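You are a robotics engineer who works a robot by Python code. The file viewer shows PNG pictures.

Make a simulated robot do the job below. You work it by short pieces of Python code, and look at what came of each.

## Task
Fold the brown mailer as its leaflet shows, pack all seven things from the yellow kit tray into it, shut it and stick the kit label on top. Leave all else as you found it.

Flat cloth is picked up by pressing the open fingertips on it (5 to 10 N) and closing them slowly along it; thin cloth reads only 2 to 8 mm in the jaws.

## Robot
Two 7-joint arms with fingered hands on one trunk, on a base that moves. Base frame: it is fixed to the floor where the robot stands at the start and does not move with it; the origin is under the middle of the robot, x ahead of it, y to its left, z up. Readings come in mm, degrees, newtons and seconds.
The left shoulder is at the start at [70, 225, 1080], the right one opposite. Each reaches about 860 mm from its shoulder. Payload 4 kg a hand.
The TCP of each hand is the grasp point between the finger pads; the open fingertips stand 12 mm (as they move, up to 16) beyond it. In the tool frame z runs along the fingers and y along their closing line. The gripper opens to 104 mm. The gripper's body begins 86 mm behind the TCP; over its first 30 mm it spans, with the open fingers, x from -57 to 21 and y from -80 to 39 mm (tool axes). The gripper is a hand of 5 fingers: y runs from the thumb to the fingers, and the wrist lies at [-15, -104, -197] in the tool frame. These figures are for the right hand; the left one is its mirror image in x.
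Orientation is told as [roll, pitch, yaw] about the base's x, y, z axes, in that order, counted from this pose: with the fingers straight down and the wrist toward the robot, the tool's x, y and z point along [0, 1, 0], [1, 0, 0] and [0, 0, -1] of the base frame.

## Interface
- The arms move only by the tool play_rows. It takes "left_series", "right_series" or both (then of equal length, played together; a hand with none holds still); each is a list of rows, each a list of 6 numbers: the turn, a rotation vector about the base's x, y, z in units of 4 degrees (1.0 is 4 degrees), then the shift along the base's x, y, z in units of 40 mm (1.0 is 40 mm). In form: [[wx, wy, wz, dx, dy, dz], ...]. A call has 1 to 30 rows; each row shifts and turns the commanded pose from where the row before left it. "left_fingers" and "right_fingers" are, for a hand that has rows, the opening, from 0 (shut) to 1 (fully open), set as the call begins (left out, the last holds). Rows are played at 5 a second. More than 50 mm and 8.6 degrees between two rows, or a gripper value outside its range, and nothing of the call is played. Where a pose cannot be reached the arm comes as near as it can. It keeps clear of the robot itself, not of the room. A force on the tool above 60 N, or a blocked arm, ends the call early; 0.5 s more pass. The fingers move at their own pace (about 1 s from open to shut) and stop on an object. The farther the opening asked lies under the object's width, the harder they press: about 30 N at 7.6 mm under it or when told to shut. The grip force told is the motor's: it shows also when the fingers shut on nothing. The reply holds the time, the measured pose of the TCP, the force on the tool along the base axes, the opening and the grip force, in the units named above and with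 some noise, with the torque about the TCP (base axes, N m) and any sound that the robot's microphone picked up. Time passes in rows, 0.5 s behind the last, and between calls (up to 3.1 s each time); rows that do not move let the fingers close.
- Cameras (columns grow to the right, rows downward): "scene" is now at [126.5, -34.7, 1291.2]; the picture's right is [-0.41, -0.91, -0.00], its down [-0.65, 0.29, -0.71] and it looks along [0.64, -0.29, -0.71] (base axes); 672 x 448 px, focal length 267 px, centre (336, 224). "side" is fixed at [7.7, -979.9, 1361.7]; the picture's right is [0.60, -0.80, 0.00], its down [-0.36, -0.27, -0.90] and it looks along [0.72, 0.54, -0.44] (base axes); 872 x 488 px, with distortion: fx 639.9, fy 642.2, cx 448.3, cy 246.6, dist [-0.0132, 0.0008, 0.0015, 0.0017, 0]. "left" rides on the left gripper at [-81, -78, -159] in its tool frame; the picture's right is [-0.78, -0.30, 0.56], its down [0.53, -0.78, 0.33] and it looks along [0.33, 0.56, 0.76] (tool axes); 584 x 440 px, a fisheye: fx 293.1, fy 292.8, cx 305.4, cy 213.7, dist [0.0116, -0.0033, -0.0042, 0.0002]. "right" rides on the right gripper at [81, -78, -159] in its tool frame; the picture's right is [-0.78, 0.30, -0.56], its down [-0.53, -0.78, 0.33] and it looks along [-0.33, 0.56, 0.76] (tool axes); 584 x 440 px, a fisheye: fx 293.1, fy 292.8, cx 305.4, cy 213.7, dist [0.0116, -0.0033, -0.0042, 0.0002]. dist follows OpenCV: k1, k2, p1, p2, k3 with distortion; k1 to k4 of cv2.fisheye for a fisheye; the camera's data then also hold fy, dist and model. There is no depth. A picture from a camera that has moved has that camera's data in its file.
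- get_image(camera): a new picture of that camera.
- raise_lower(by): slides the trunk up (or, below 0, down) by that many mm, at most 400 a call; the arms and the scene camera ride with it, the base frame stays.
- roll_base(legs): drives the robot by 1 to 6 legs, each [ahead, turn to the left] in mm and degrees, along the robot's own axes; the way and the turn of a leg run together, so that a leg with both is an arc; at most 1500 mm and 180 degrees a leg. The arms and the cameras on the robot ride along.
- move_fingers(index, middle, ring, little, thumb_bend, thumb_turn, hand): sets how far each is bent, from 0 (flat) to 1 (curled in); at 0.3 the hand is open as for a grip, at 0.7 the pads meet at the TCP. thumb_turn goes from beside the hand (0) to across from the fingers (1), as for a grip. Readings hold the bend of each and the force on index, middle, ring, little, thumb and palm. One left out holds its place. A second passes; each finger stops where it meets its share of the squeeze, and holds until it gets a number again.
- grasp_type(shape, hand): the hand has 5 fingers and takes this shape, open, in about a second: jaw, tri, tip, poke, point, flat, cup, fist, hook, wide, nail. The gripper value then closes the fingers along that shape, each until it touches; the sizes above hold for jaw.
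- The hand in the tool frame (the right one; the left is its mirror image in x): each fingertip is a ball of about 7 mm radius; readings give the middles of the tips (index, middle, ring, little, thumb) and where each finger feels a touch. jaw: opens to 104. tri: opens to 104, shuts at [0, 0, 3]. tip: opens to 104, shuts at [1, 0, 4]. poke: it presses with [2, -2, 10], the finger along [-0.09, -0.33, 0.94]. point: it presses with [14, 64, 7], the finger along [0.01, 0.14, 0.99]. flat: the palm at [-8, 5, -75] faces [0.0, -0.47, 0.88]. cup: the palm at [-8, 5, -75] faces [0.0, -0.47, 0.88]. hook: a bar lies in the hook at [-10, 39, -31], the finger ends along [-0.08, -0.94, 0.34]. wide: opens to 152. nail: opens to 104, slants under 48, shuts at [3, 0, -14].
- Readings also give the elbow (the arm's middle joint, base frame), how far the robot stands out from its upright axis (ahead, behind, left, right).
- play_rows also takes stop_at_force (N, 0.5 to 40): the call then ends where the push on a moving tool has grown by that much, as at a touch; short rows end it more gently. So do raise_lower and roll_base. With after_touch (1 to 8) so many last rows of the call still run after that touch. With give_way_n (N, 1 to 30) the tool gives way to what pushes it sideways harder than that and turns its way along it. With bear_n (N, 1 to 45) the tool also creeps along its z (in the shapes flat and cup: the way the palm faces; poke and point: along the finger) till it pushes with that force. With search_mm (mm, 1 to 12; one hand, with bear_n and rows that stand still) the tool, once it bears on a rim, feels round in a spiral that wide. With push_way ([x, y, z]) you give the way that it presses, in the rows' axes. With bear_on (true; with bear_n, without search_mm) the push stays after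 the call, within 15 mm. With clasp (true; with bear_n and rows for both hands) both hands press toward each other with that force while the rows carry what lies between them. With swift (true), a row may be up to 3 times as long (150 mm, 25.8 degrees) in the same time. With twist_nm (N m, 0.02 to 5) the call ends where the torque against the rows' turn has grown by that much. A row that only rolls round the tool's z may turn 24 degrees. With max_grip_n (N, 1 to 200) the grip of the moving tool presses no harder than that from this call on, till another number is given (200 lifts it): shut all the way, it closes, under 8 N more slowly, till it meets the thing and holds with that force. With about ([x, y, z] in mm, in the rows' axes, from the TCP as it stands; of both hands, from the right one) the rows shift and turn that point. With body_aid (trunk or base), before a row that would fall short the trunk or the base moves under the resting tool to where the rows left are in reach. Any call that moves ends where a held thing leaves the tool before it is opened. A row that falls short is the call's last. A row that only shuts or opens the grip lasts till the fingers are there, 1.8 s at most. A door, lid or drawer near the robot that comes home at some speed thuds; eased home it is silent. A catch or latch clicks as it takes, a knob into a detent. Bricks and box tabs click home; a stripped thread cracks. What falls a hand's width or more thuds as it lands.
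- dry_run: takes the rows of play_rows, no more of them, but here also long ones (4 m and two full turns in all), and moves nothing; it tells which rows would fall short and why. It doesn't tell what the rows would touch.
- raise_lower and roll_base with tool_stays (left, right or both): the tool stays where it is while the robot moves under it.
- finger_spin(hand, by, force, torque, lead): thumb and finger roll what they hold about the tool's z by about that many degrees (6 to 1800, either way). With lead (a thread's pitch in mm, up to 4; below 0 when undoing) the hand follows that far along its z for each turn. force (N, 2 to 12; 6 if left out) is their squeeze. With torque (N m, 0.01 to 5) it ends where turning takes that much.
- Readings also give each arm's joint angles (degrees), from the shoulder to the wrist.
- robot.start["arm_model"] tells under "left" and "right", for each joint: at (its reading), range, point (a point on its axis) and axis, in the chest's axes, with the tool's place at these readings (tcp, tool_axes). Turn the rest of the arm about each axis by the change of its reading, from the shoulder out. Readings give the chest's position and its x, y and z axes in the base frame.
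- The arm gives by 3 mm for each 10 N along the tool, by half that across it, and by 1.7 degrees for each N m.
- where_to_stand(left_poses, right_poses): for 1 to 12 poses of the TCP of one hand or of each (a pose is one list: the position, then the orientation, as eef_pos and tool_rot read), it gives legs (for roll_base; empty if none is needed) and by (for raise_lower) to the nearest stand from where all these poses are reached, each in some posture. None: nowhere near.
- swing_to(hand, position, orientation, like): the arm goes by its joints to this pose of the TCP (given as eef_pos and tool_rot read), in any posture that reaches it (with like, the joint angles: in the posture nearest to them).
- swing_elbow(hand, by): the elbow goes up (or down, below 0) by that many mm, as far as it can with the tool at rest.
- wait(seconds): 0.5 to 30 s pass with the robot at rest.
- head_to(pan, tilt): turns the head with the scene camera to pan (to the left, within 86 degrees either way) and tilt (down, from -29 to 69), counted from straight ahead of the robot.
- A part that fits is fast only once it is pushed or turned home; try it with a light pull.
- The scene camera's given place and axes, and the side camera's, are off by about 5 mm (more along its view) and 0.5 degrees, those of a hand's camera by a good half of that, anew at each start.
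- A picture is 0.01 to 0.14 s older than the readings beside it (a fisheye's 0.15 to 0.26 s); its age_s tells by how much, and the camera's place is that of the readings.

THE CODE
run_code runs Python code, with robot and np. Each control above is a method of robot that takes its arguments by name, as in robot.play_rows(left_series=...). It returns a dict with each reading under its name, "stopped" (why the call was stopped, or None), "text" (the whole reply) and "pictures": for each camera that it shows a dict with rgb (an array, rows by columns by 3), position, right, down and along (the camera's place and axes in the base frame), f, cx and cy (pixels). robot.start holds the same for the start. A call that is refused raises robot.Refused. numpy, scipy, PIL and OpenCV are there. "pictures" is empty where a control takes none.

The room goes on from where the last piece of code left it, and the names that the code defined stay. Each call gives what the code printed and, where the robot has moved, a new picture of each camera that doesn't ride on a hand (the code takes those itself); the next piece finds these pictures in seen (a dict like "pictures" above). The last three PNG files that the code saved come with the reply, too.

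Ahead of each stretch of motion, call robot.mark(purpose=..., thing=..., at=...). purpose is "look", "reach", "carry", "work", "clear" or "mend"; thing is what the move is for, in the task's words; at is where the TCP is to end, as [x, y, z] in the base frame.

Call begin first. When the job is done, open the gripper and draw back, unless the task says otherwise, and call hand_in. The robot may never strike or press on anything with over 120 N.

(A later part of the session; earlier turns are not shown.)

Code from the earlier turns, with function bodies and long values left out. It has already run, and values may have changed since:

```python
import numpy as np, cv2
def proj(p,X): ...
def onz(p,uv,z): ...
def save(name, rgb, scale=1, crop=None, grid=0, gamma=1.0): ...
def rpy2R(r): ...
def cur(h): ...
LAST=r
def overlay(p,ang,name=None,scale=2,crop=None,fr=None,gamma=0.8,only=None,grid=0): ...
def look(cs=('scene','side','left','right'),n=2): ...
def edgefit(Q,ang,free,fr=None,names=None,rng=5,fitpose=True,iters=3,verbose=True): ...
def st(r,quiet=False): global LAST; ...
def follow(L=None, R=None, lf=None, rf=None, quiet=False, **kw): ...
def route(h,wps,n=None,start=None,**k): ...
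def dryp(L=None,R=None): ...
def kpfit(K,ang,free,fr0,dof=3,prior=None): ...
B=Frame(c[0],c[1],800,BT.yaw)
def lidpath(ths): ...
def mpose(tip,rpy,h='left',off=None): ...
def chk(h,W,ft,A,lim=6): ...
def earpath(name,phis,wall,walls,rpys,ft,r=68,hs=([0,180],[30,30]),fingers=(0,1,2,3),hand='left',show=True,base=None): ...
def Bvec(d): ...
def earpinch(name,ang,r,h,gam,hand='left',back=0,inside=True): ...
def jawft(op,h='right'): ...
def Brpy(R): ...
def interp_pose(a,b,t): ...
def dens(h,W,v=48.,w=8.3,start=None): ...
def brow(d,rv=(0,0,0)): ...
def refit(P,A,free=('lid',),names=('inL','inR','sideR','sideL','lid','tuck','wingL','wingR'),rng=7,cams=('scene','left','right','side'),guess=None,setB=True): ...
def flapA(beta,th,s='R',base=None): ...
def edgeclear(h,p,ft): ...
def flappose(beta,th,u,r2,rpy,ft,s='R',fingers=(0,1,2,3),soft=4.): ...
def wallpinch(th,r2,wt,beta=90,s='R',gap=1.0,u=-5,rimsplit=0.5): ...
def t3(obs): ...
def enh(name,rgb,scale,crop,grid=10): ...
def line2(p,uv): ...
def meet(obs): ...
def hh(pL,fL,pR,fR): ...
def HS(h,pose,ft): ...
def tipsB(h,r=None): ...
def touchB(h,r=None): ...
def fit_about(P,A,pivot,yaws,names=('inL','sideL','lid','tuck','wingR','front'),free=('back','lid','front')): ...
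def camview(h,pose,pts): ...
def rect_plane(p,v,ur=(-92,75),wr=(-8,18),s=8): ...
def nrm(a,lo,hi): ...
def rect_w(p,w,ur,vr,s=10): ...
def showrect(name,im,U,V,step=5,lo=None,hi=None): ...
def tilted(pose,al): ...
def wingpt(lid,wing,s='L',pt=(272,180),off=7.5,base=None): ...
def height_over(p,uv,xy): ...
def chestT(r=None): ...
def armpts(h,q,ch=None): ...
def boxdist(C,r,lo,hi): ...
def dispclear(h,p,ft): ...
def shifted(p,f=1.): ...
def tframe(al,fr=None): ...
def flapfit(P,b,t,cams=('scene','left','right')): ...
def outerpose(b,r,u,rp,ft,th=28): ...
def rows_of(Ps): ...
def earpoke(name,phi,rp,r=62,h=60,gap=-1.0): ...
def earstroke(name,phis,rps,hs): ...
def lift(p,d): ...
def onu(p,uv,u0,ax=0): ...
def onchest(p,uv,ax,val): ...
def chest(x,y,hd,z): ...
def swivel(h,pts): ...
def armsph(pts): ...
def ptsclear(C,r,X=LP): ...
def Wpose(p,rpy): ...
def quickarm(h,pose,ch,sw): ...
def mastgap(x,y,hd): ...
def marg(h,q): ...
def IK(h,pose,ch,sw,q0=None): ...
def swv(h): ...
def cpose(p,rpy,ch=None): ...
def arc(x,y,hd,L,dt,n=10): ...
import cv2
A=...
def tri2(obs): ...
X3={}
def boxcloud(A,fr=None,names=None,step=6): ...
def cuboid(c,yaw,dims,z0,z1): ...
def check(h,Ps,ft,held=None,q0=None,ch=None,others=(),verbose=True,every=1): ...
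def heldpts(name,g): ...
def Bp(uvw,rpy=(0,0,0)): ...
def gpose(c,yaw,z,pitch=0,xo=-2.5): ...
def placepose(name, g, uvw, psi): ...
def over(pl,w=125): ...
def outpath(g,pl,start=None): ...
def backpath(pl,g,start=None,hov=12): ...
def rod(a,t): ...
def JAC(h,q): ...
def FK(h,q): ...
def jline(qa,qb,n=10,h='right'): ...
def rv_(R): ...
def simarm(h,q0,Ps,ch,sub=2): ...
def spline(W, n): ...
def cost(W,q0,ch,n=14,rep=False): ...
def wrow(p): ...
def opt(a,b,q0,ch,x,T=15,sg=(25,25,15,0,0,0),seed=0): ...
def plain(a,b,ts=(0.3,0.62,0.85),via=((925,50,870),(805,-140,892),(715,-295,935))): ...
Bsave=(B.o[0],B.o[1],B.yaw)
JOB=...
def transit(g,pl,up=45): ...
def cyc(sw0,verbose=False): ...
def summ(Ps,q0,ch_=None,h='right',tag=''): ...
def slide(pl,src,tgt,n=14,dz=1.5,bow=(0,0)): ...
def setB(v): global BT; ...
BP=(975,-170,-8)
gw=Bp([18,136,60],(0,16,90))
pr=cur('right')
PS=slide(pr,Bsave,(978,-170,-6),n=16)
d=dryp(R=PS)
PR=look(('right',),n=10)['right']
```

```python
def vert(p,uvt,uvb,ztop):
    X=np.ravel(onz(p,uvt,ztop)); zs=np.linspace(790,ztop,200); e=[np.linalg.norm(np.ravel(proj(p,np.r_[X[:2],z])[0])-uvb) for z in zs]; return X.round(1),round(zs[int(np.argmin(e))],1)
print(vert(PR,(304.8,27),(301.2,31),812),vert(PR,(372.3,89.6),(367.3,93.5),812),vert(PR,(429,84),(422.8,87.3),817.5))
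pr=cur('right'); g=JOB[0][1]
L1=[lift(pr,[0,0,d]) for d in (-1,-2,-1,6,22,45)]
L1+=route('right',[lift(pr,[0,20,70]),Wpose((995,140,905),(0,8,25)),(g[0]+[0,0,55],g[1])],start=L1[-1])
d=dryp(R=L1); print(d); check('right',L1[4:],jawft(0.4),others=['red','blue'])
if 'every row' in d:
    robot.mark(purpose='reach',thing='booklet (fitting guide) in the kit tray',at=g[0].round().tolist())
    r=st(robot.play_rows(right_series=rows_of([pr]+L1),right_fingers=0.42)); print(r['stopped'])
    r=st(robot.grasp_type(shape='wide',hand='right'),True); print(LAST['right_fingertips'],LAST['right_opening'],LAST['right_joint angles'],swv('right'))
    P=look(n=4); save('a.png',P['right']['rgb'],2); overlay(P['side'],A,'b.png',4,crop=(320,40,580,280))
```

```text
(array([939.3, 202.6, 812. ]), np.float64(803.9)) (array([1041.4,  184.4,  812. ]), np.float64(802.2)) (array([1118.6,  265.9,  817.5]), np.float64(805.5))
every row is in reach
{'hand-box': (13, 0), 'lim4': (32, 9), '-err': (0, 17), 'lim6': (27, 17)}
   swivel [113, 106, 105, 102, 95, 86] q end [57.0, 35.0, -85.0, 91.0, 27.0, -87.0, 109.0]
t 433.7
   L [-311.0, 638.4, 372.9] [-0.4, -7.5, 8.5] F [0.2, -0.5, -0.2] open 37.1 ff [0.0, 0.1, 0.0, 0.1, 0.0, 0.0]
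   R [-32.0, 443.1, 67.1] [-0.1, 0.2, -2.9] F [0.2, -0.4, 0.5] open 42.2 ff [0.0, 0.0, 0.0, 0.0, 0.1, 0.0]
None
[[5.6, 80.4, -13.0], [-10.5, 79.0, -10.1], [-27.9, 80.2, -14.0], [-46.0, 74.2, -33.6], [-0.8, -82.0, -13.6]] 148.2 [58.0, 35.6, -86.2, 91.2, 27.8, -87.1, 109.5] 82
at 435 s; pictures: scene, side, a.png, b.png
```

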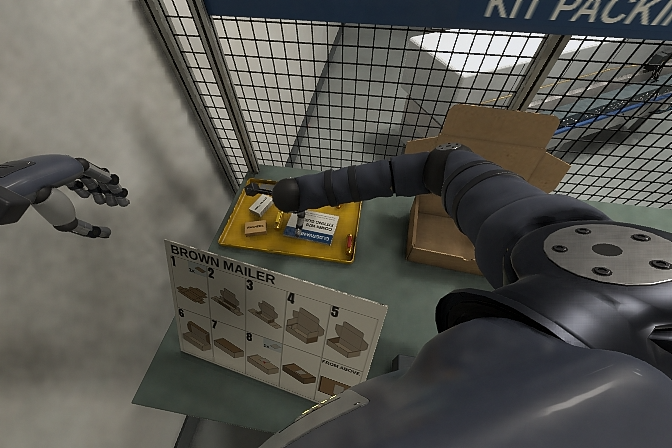

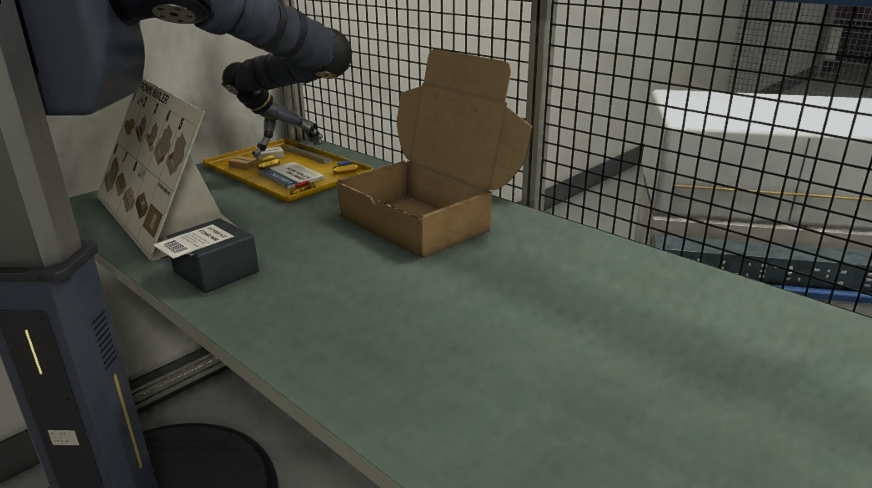

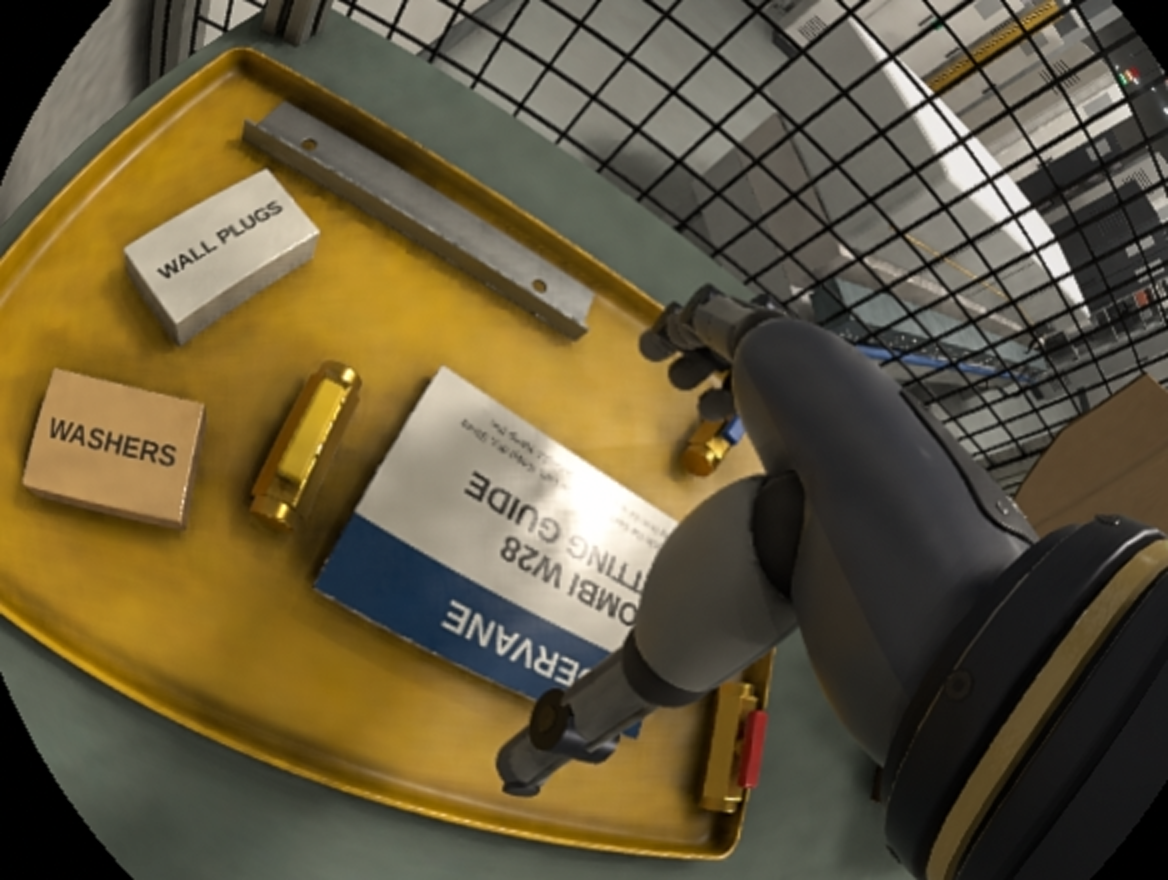

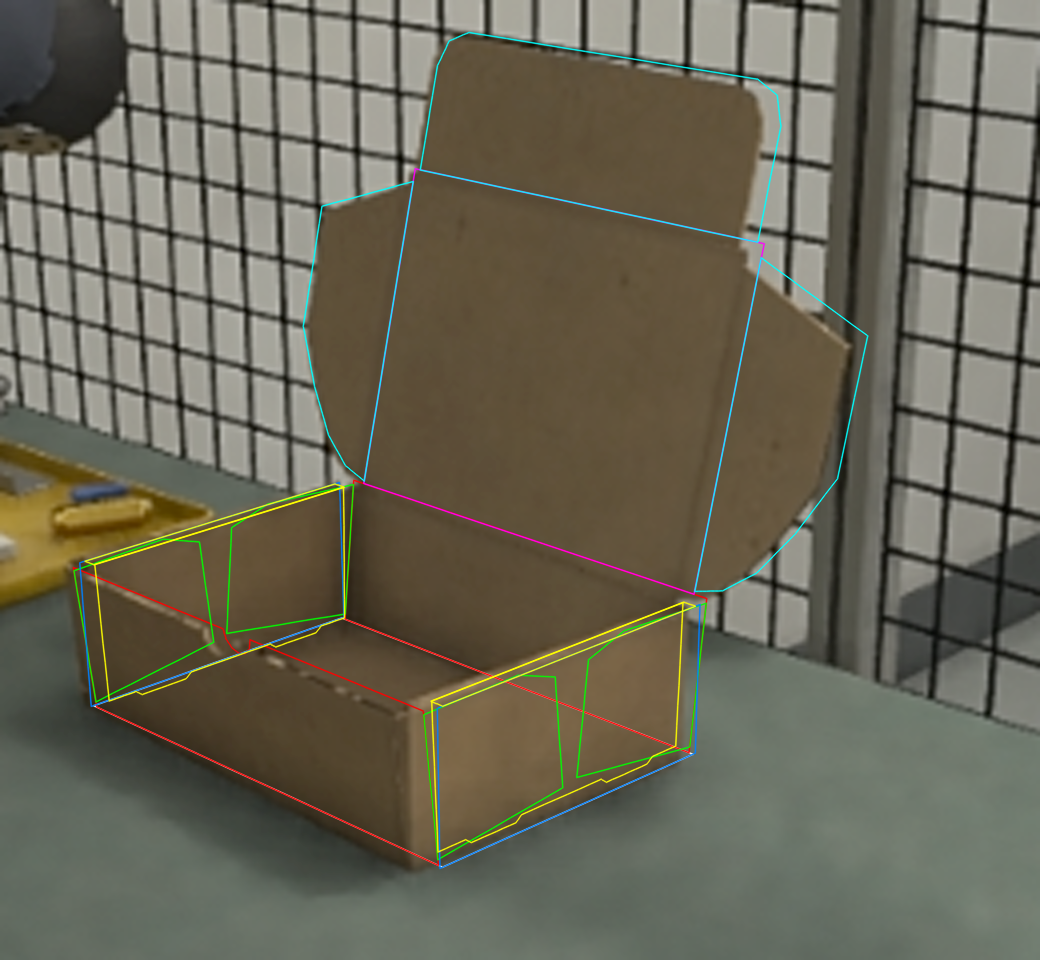

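```python
S=P['side']
K=[(S,'sideR',(-93,-138.5),(423.5,256.7)),(S,'sideR',(-93,-222),(423,215.7)),(S,'sideR',(93,-138.5),(489.8,229.5)),(S,'sideL',(-93,222),(338,180.3)),(S,'wingR',(323,-201.2),(532.3,126.7)),(S,'wingL',(323,201.2),(399.8,92))]
f,a=kpfit(K,A,['lid'],B)
f2,a2=edgefit({'side':S,'scene':P['scene']},a,['lid'],fr=f,names=['front','back','lid','tuck','wingL','wingR','sideR','sideL','rimL','rimR'],rng=3,iters=4)
overlay(P['side'],a2,'b.png',4,crop=(320,40,580,280),fr=f2); overlay(P['scene'],a2,'c.png',4,crop=(380,90,600,300),fr=f2)
def drawobj(p,name,names,scale=2,crop=None):
    im=cv2.resize(np.ascontiguousarray(np.clip(p['rgb'],0,255).astype(np.uint8)),None,fx=scale,fy=scale,interpolation=cv2.INTER_CUBIC)
    for k,X in names.items():
        u,v=np.ravel(proj(p,X)[0]); cv2.circle(im,(int((u+.5)*scale),int((v+.5)*scale)),3,(255,0,0),-1)
    save(name,im,1,crop=None if crop is None else tuple(int(c*scale) for c in crop))
drawobj(P['right'],'a.png',X3,3,crop=(0,20,400,430))
```

```text
pose [ 969.9 -166.9  800. ] -9.9 tilt [0. 0.] {'lid': -6.4} res [0.6 1.5 0.5 0.9 2.  1.1]
pose [ 971.  -167.9   -9.9] {'lid': np.float64(-9.1)} n [3] rms 0.02
at 435 s; pictures: b.png, c.png, a.png
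```

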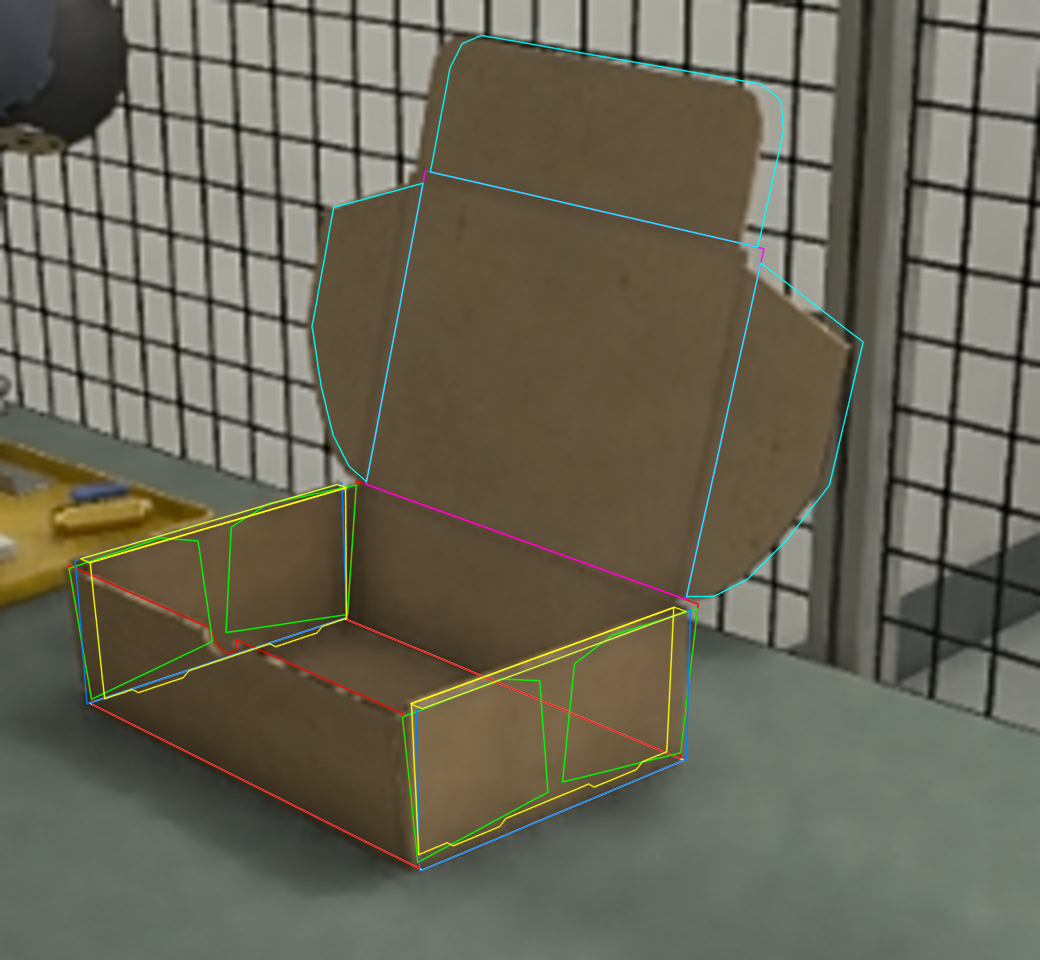

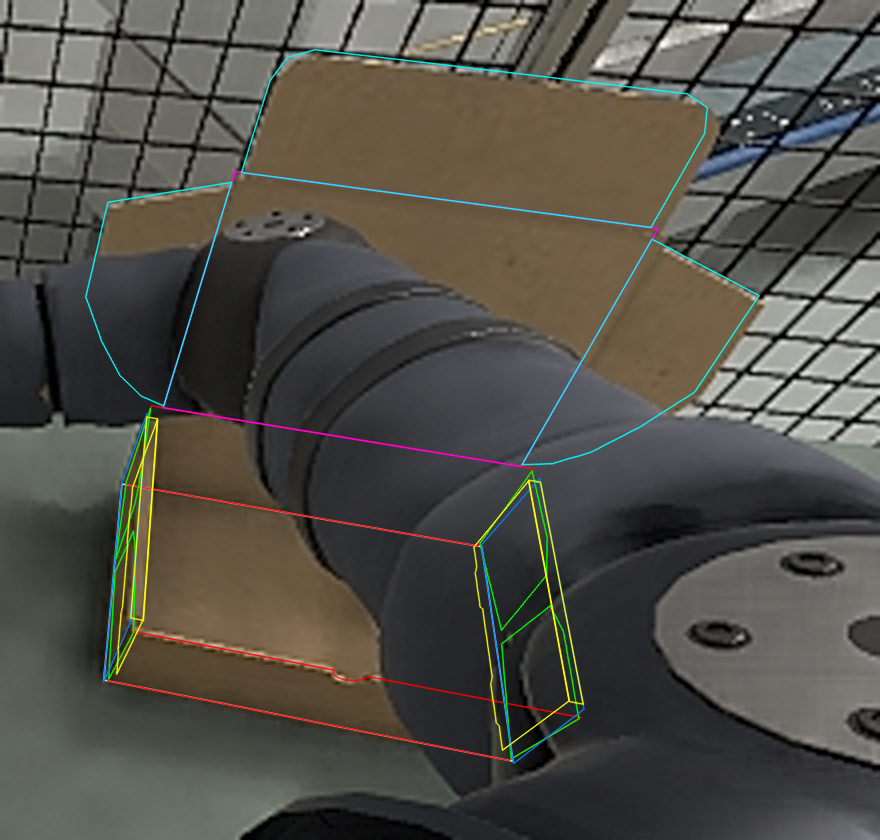

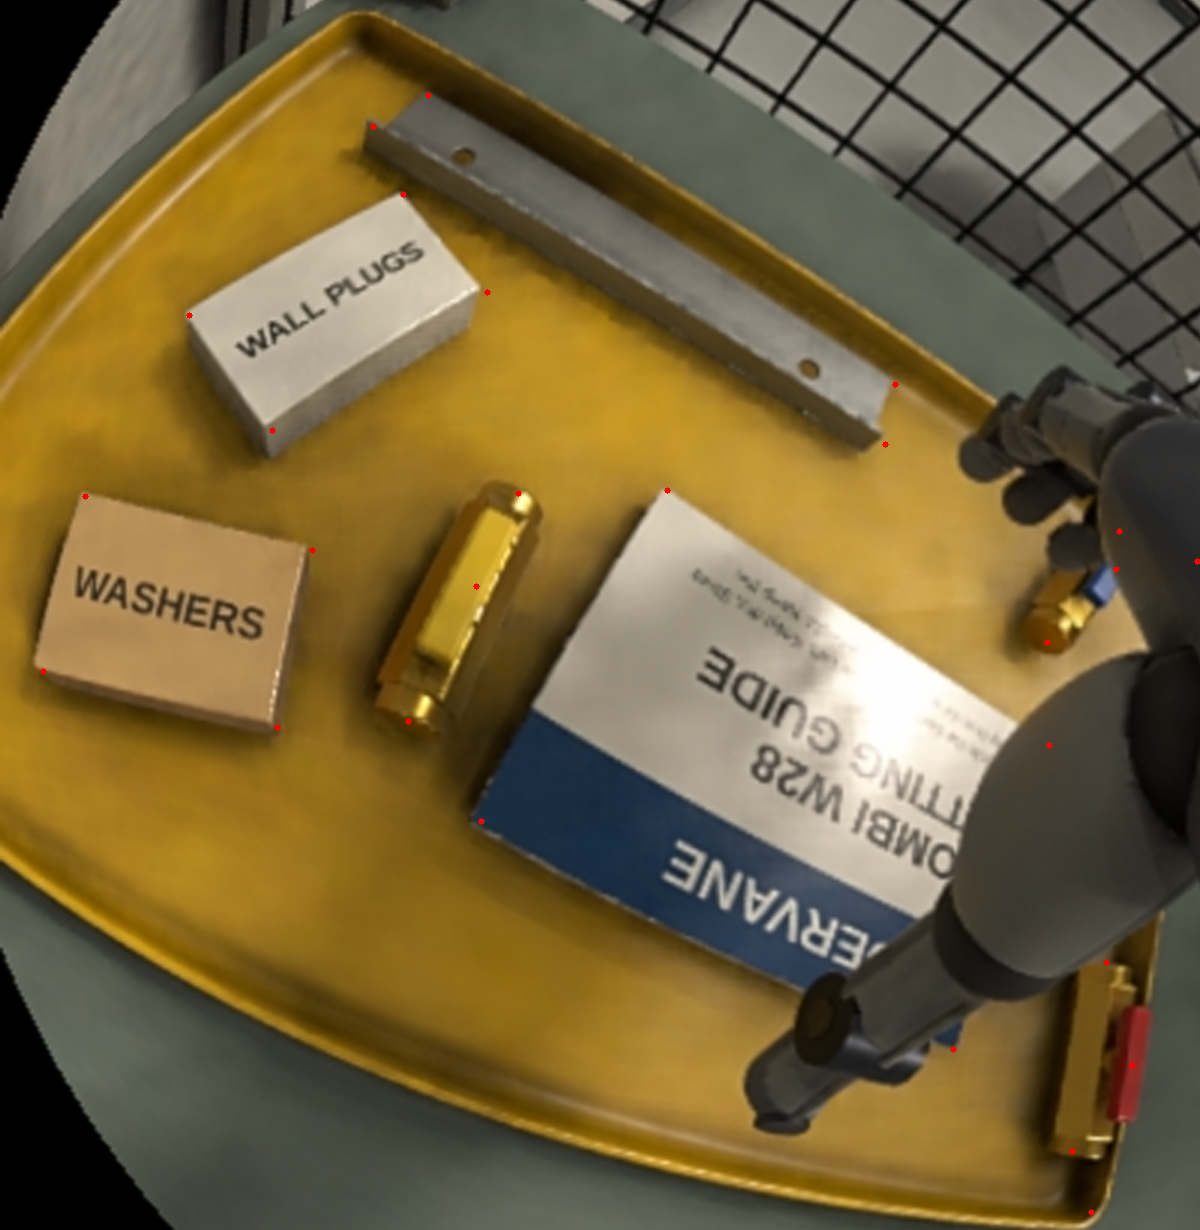

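```python
A['lid']=-6.5; setB((969.5,-168.5,-9.9))
def tipsW(h='right',r=None):
    r=r or LAST; return (np.array(r[h+'_eef_pos'])+np.array(r[h+'_fingertips'])@rpy2R(r[h+'_tool_rot']).T).round(1)
def stw(r,h='right'):
    st(r,True); print('t',r['time'],r['stopped'],np.round(r[h+'_eef_pos'],1).tolist(),r[h+'_tool_rot'],'F',r[h+'_contact_force'],'open',r[h+'_opening'],'ff',r[h+'_finger forces']); return r
g=gpose((1003.2,265.3),-10.8,810.6,pitch=-1.0,xo=-2)
r=stw(robot.play_rows(right_series=rows_of([cur('right')]+route('right',[(g[0]+[0,0,6],g[1])],v=14)),right_fingers=0.79))
print(LAST['right_fingertips']); print(tipsW())
```

```text
t 436.1 None [1002.6, 267.9, 820.1] [0.1, -1.3, -10.8] F [0.3, -0.4, -0.4] open 118.1 ff [0.0, 0.1, 0.0, 0.1, 0.1, 0.1]
[[6.0, 63.7, -1.7], [-10.7, 65.0, 0.3], [-26.9, 68.6, -3.2], [-43.4, 63.8, -23.9], [0.7, -61.5, -0.9]]
[[1066.2  261.9  823.3]
 [1064.4  245.2  821.3]
 [1064.9  228.6  824.8]
 [1056.6  213.4  845.4]
 [ 942.3  280.1  819.6]]
at 436 s; pictures: scene, side
```

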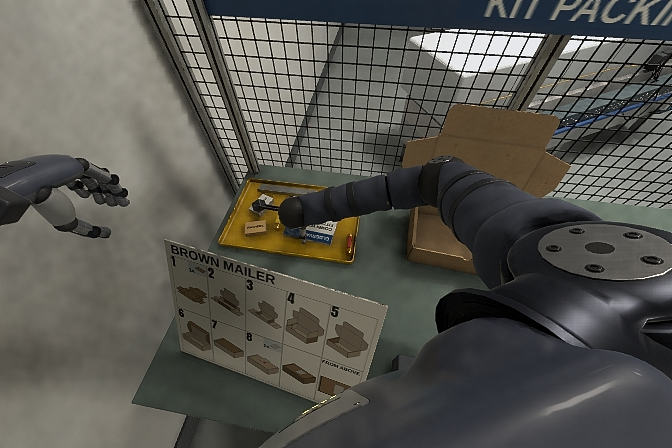

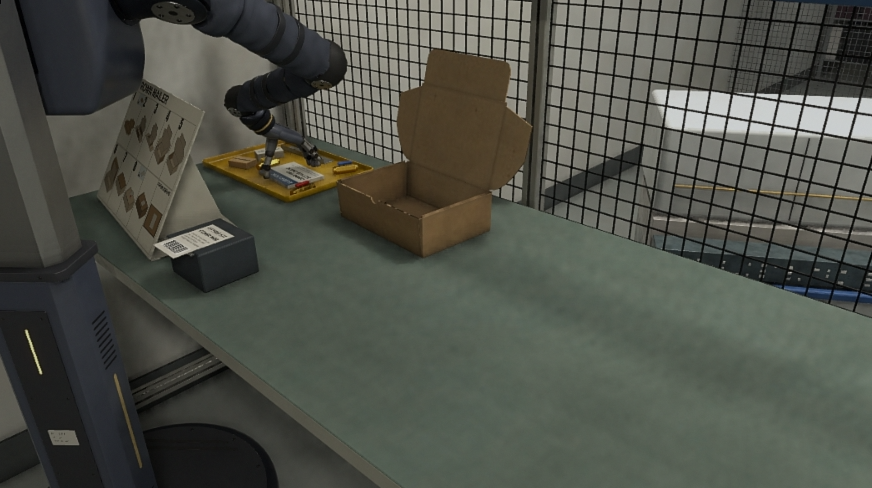

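```python
def wr(d,rv=(0,0,0)): return [float(x) for x in np.r_[np.array(rv)/4,np.array(d)/40]]
r=stw(robot.play_rows(right_series=[wr([0,0,-3],[0,0.3,0])]*3+[wr([0,0,-1])],stop_at_force=2.5)); print(tipsW())
if tipsW()[4,2]<812.5:
    r=stw(robot.play_rows(right_series=[wr([0,0,0.3])]*2+[wr([0,0,0])],right_fingers=0.55,max_grip_n=16)); print(tipsW(),r['right_touch'])
```

```text
t 437.4 None [1003.6, 266.9, 811.2] [-0.1, -0.2, -10.8] F [0.2, -0.1, -0.3] open 120.3 ff [0.1, 0.0, 0.1, 0.0, 0.0, 0.0]
[[1070.   260.3  812.7]
 [1067.   244.1  812.7]
 [1065.9  227.6  814.7]
 [1058.1  212.4  835.4]
 [ 937.8  279.7  813.9]]
at 437 s; pictures: scene, side
```

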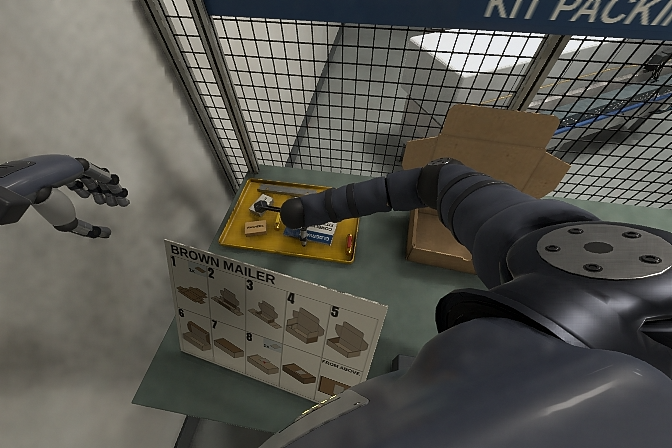

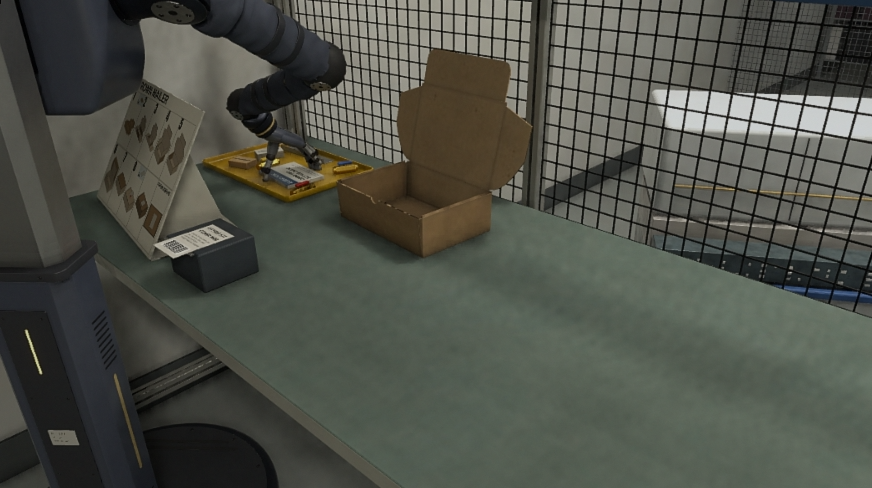

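```python
r=stw(robot.play_rows(right_series=[wr([0,0,0])]*3,right_fingers=0.55,max_grip_n=16)); print(tipsW(),r['right_touch'])
```

```text
t 438.7 None [1005.7, 266.0, 815.6] [-0.2, -0.6, -10.8] F [0.7, -0.8, 6.3] open 98.6 ff [10.0, 6.6, 2.0, 0.0, 15.5, 0.0]
[[1060.3  262.   812.9]
 [1059.3  245.   812.2]
 [1055.6  228.5  816.5]
 [1041.5  216.7  830.2]
 [ 946.7  277.3  813.3]] [[6.0, 50.8, 1.7], [-9.4, 54.9, 7.7], [-27.6, 50.6, 1.9], None, [0.5, -54.0, 0.9]]
at 439 s; pictures: scene, side
```

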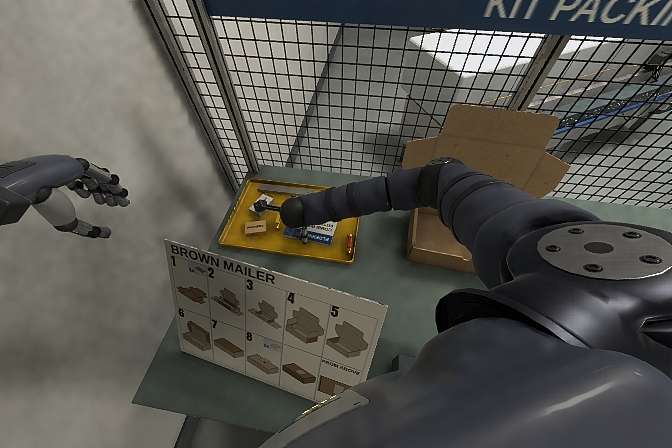

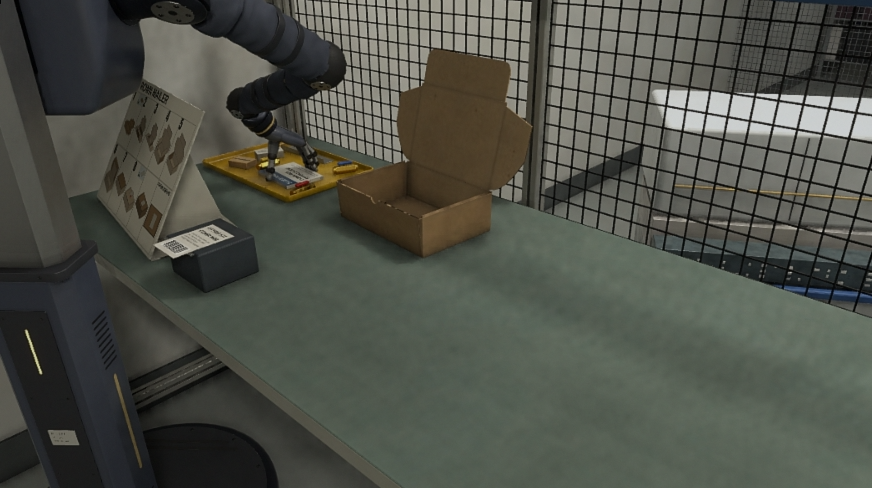

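```python
gB=cur('right'); hB=heldpts('book',(gB[0]-[0,0,2],gB[1]))
plB=placepose('book',(gB[0]-[0,0,2],gB[1]),(-10,0,2.6),0)
robot.mark(purpose='carry',thing='booklet (fitting guide)',at=plB[0].round().tolist())
r=stw(robot.play_rows(right_series=[wr([0,0,d]) for d in (5,8,12,14,10)])); print(r['right_touch'])
P=look(('right','side','left'),n=2); save('a.png',P['right']['rgb'],2); save('b.png',P['side']['rgb'],6,crop=(215,105,380,205))
print(B.l(plB[0]))
```

```text
t 440.1 None [1004.5, 266.0, 861.3] [-0.1, -0.3, -10.8] F [0.2, 0.5, -0.9] open 94.8 ff [9.0, 5.2, 1.8, 0.0, 14.7, 0.0]
[[6.5, 50.9, 2.7], [-11.1, 50.7, 4.0], [-27.7, 49.5, 3.7], None, [-0.1, -54.2, 3.4]]
[-7.9655969   1.60972172 13.2       ]
at 440 s; pictures: scene, side, a.png, b.png
```

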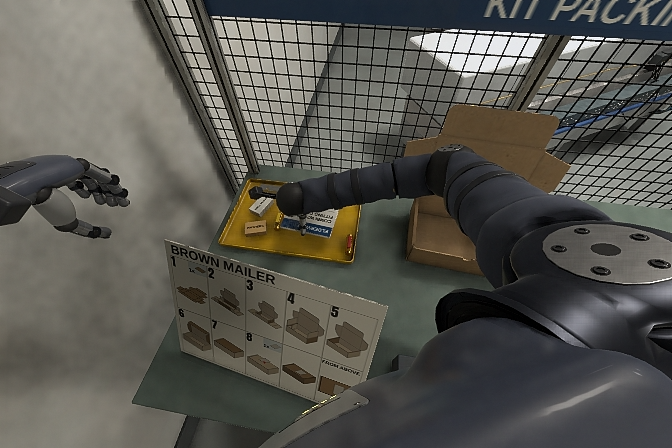

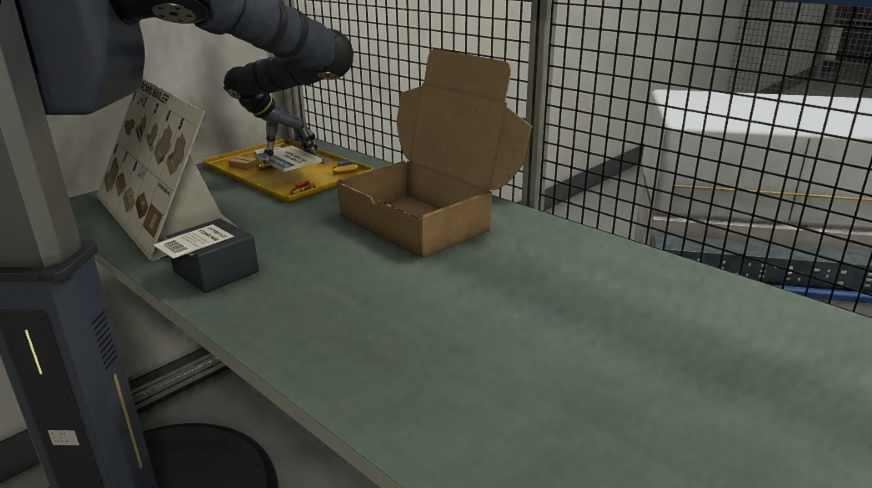

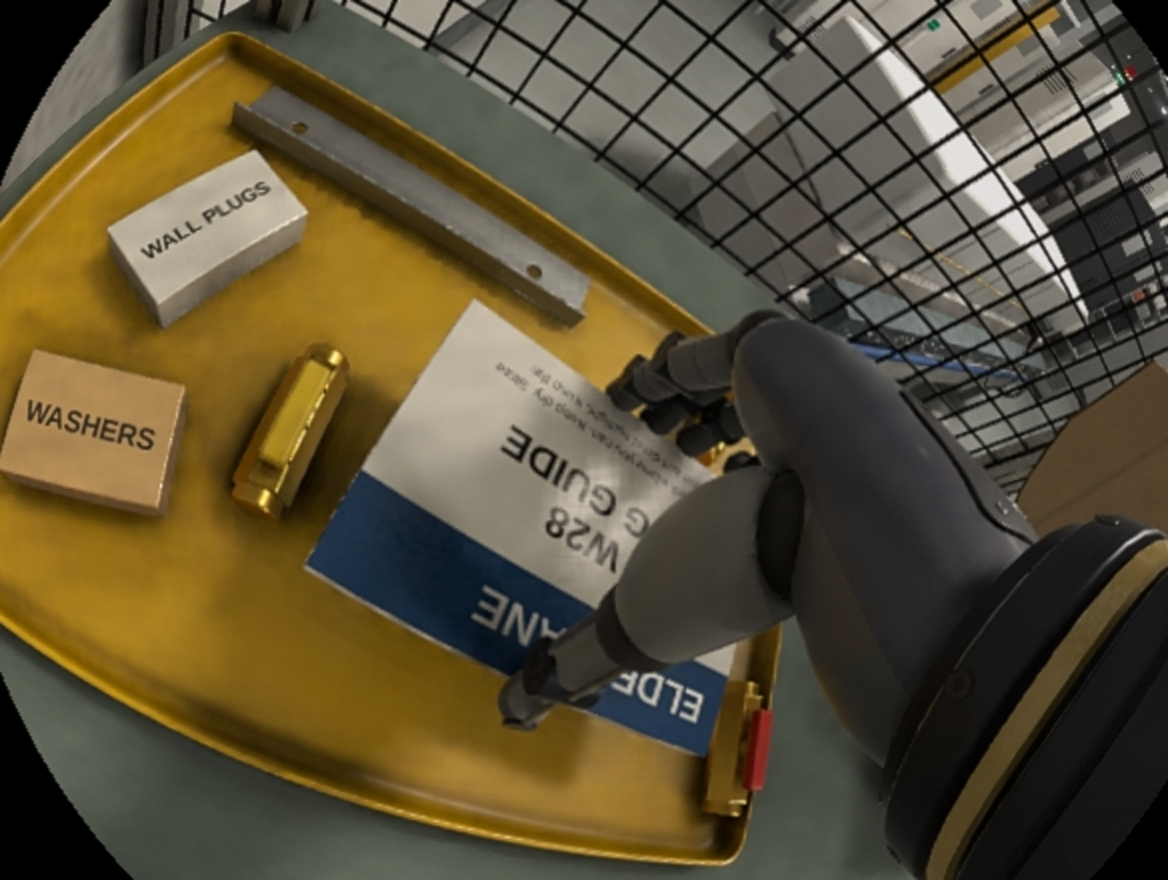

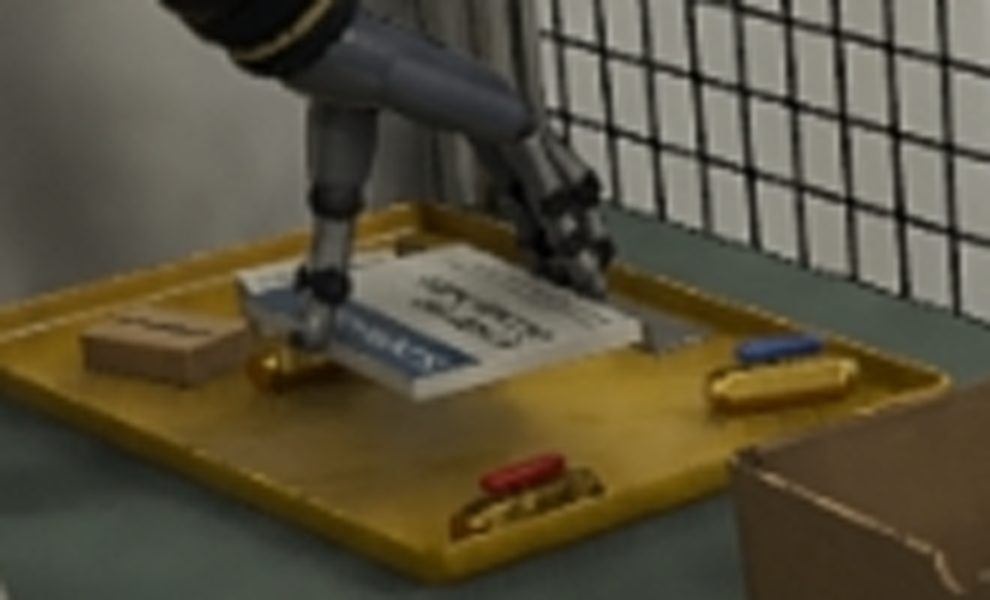

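```python
def carry(name,pl,held,ft,hover=9,others=(),go=True,w_over=120):
    pr=cur('right'); ov=over(pl,w_over); mid=(B.w([min(-12,B.l(pl[0])[0]),225,w_over]),interp_pose(pr,pl,0.75)[1])
    Ps=route('right',[mid,ov,lift(pl,[0,0,hover])])
    check('right',Ps,ft,held,others=others); d=dryp(R=Ps+[pl]); print(len(Ps),d)
    if go and 'every row' in d:
        robot.mark(purpose='carry',thing=name,at=pl[0].round().tolist())
        r=robot.play_rows(right_series=rows_of([pr]+Ps)); st(r); print(r['stopped'],LAST['right_joint angles']); return r
plB=Bp([-7,1.5,14],(0,0,0))
r=carry('booklet (fitting guide)',plB,hB,np.array(LAST['right_fingertips']),hover=30,others=['red','blue'])
P=look(('right','scene'),n=2); overlay(P['right'],A,'a.png',2)
```

```text
{'hand-box': (22, 13), 'hand-red': (54, 2), 'hand-blue': (47, 1), 'held-box': (24, 6), 'held-red': (36, 1), 'held-blue': (45, 0), 'lim6': (28, 0), '-err': (0, 13), 'lim4': (18, 7)}
   swivel [84, 93, 106, 125, 140] q end [47.0, 97.0, -109.0, 112.0, -2.0, -41.0, 128.0]
14 every row is in reach
t 443.6
   L [-325.6, 626.9, 373.1] [-0.4, -7.5, 10.5] F [0.3, -0.5, 0.1] open 37.1 ff [0.0, 0.0, 0.0, 0.1, 0.0, 0.0]
   R [-8.7, 2.5, 44.0] [0.0, 0.0, 0.2] F [-0.5, 0.1, -0.6] open 95.1 ff [8.8, 5.1, 1.5, 0.0, 14.0, 0.0]
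None [47.2, 97.7, -109.8, 112.9, -2.4, -40.7, 128.5]
at 444 s; pictures: scene, side, a.png
```

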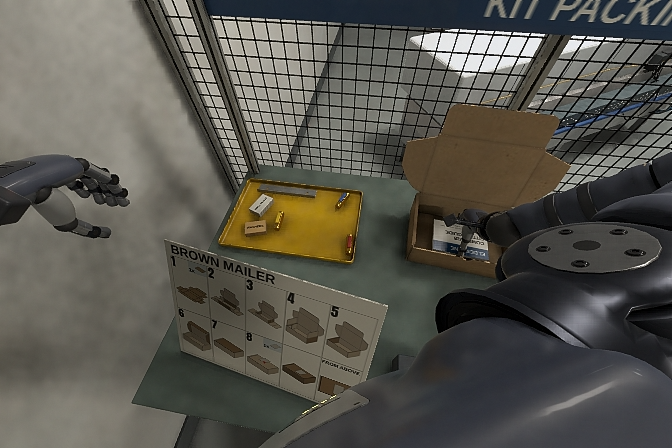

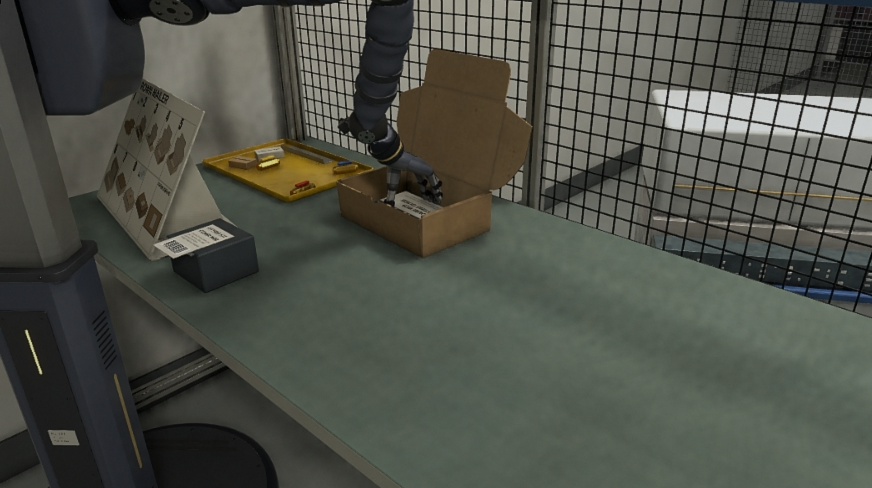

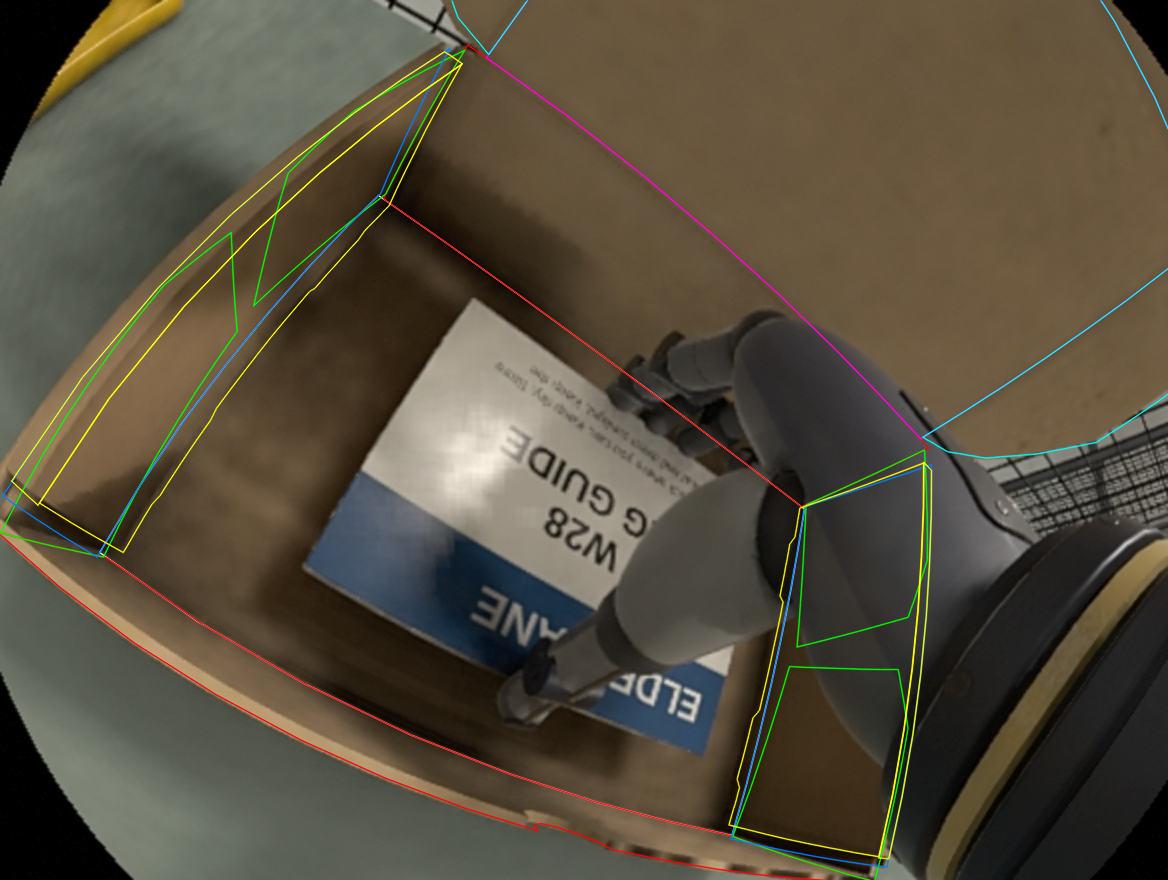

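```python
def setdown(fast,slow=10,F=2.5):
    if fast>0: st(robot.play_rows(right_series=[wr([0,0,-fast*0.6]),wr([0,0,-fast*0.4])]),True)
    n=int(np.ceil(slow/2.5)); r=st(robot.play_rows(right_series=[wr([0,0,-2.5])]*n,stop_at_force=F)); print(r['stopped']); return r
r=st(robot.play_rows(right_series=[wr([0.3,0,-5])]*4+[wr([0,0,-3])]*5,stop_at_force=2.5)); print(r['stopped'])
gBar=gpose((1128,362),-6.4,813.5,-10)
def toNext(g,ft,name,rf,hover=14,others=(),go=True,rel=None):
    pr=cur('right'); ov=over(pr,122)
    Ps=route('right',[ov,(B.w([min(-12,B.l(pr[0])[0]),215,118]),interp_pose(pr,g,0.3)[1]),(g[0]+[0,0,62],g[1]),(g[0]+[0,0,hover],g[1])])
    check('right',Ps+[g],ft,others=others); d=dryp(R=Ps+[g]); print(len(Ps),d); return Ps,'every row' in d
Ps,ok=toNext(gBar,jawft(0.23),'bar',0.16,others=['white','blue','yel','bar'])
```

```text
t 445.8
   L [-325.1, 626.9, 372.9] [-0.4, -7.5, 10.5] F [0.9, -0.5, 0.1] open 37.1 ff [0.0, 0.1, 0.0, 0.0, 0.0, 0.1]
   R [-4.6, 4.4, 13.9] [0.0, 0.0, 0.2] F [0.3, -0.4, -1.2] open 98.1 ff [8.9, 5.1, 2.5, 0.1, 15.4, 0.0]
   >> stopped in row 9 (right hand): the force on the tool changed by as much as was asked; the commanded pose now lies on the row's line, as far along as the tool got
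stopped in row 9 (right hand): the force on the tool changed by as much as was asked; the commanded pose now lies on the row's line, as far along as the tool got
{'hand-box': (24, 6), 'hand-white': (22, 19), 'hand-blue': (59, 12), 'hand-yel': (38, 19), 'hand-bar': (3, 19), 'lim4': (17, 5), '-err': (0, 19), 'q4': (36, 19), 'lim6': (33, 11), 'lim2': (32, 19)}
   swivel [143, 129, 112, 97, 89, 85, 84] q end [60.0, 10.0, -88.0, 36.0, 21.0, -60.0, 99.0]
19 every row is in reach
at 446 s; pictures: scene, side
```

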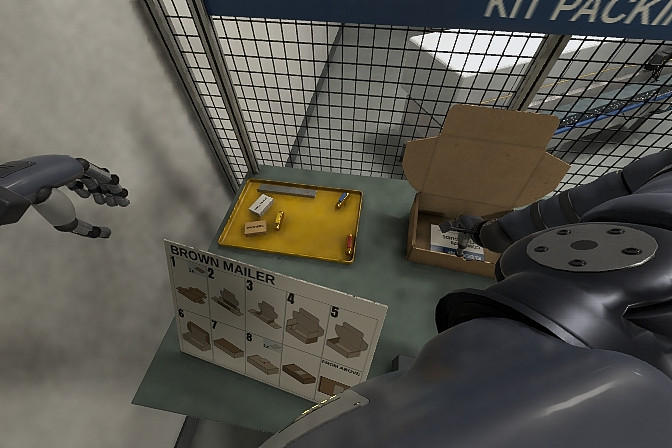

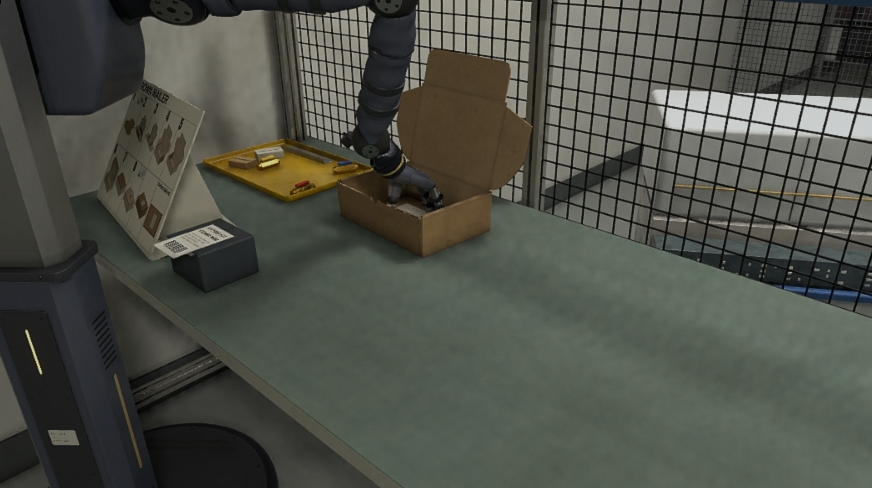

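```python
robot.mark(purpose='clear',thing='booklet (fitting guide)',at=B.w([-5,4,45]).round().tolist())
r=st(robot.play_rows(right_series=[wr([0,0,0]),wr([0,0,0.5]),wr([0,0,3]),wr([0,0,12]),wr([0,0,18])],right_fingers=0.76)); print(r['stopped'])
Ps,ok=toNext(gBar,jawft(0.23),'bar',0.16,hover=20,others=['white','blue','yel','bar'])
if ok:
    robot.mark(purpose='reach',thing='steel bracket in the kit tray',at=gBar[0].round().tolist())
    r=stw(robot.play_rows(right_series=rows_of([cur('right')]+Ps),right_fingers=0.16)); print(tipsW(),LAST['right_fingertips'])
    P=look(('right','scene'),n=2); save('a.png',P['right']['rgb'],2); save('b.png',P['scene']['rgb'],5,crop=(390,160,570,290))
```

```text
t 448.9
   L [-325.2, 627.0, 373.0] [-0.4, -7.5, 10.5] F [-0.1, 0.3, 0.5] open 37.1 ff [0.1, 0.1, 0.1, 0.0, 0.0, 0.0]
   R [-6.1, 2.0, 47.0] [0.1, 0.1, 0.2] F [0.5, 0.4, -0.1] open 111.8 ff [0.0, 0.1, 0.0, 0.0, 0.1, 0.0]
None
{'hand-box': (24, 5), 'hand-white': (22, 18), 'hand-blue': (59, 11), 'hand-yel': (38, 18), 'hand-bar': (3, 18), 'lim4': (17, 4), '-err': (0, 18), 'q4': (36, 18), 'lim6': (33, 10), 'lim2': (32, 18)}
   swivel [140, 125, 107, 94, 87, 83, 83] q end [60.0, 9.0, -88.0, 36.0, 20.0, -60.0, 98.0]
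18 every row is in reach
t 452.9 None [1127.7, 363.8, 837.4] [0.0, -10.1, -6.8] F [-0.3, -0.2, 0.0] open 24.7 ff [0.0, 0.0, 0.0, 0.1, 0.0, 0.0]
[[1147.7  367.2  837.1]
 [1146.3  350.9  836.8]
 [1143.4  334.6  840.5]
 [1142.   319.3  853.2]
 [1108.9  366.8  830.1]] [[5.7, 19.1, 3.7], [-10.6, 19.6, 4.1], [-27.1, 19.3, 0.3], [-42.5, 21.9, -12.1], [0.8, -20.0, 3.9]]
at 453 s; pictures: scene, side, a.png, b.png
```

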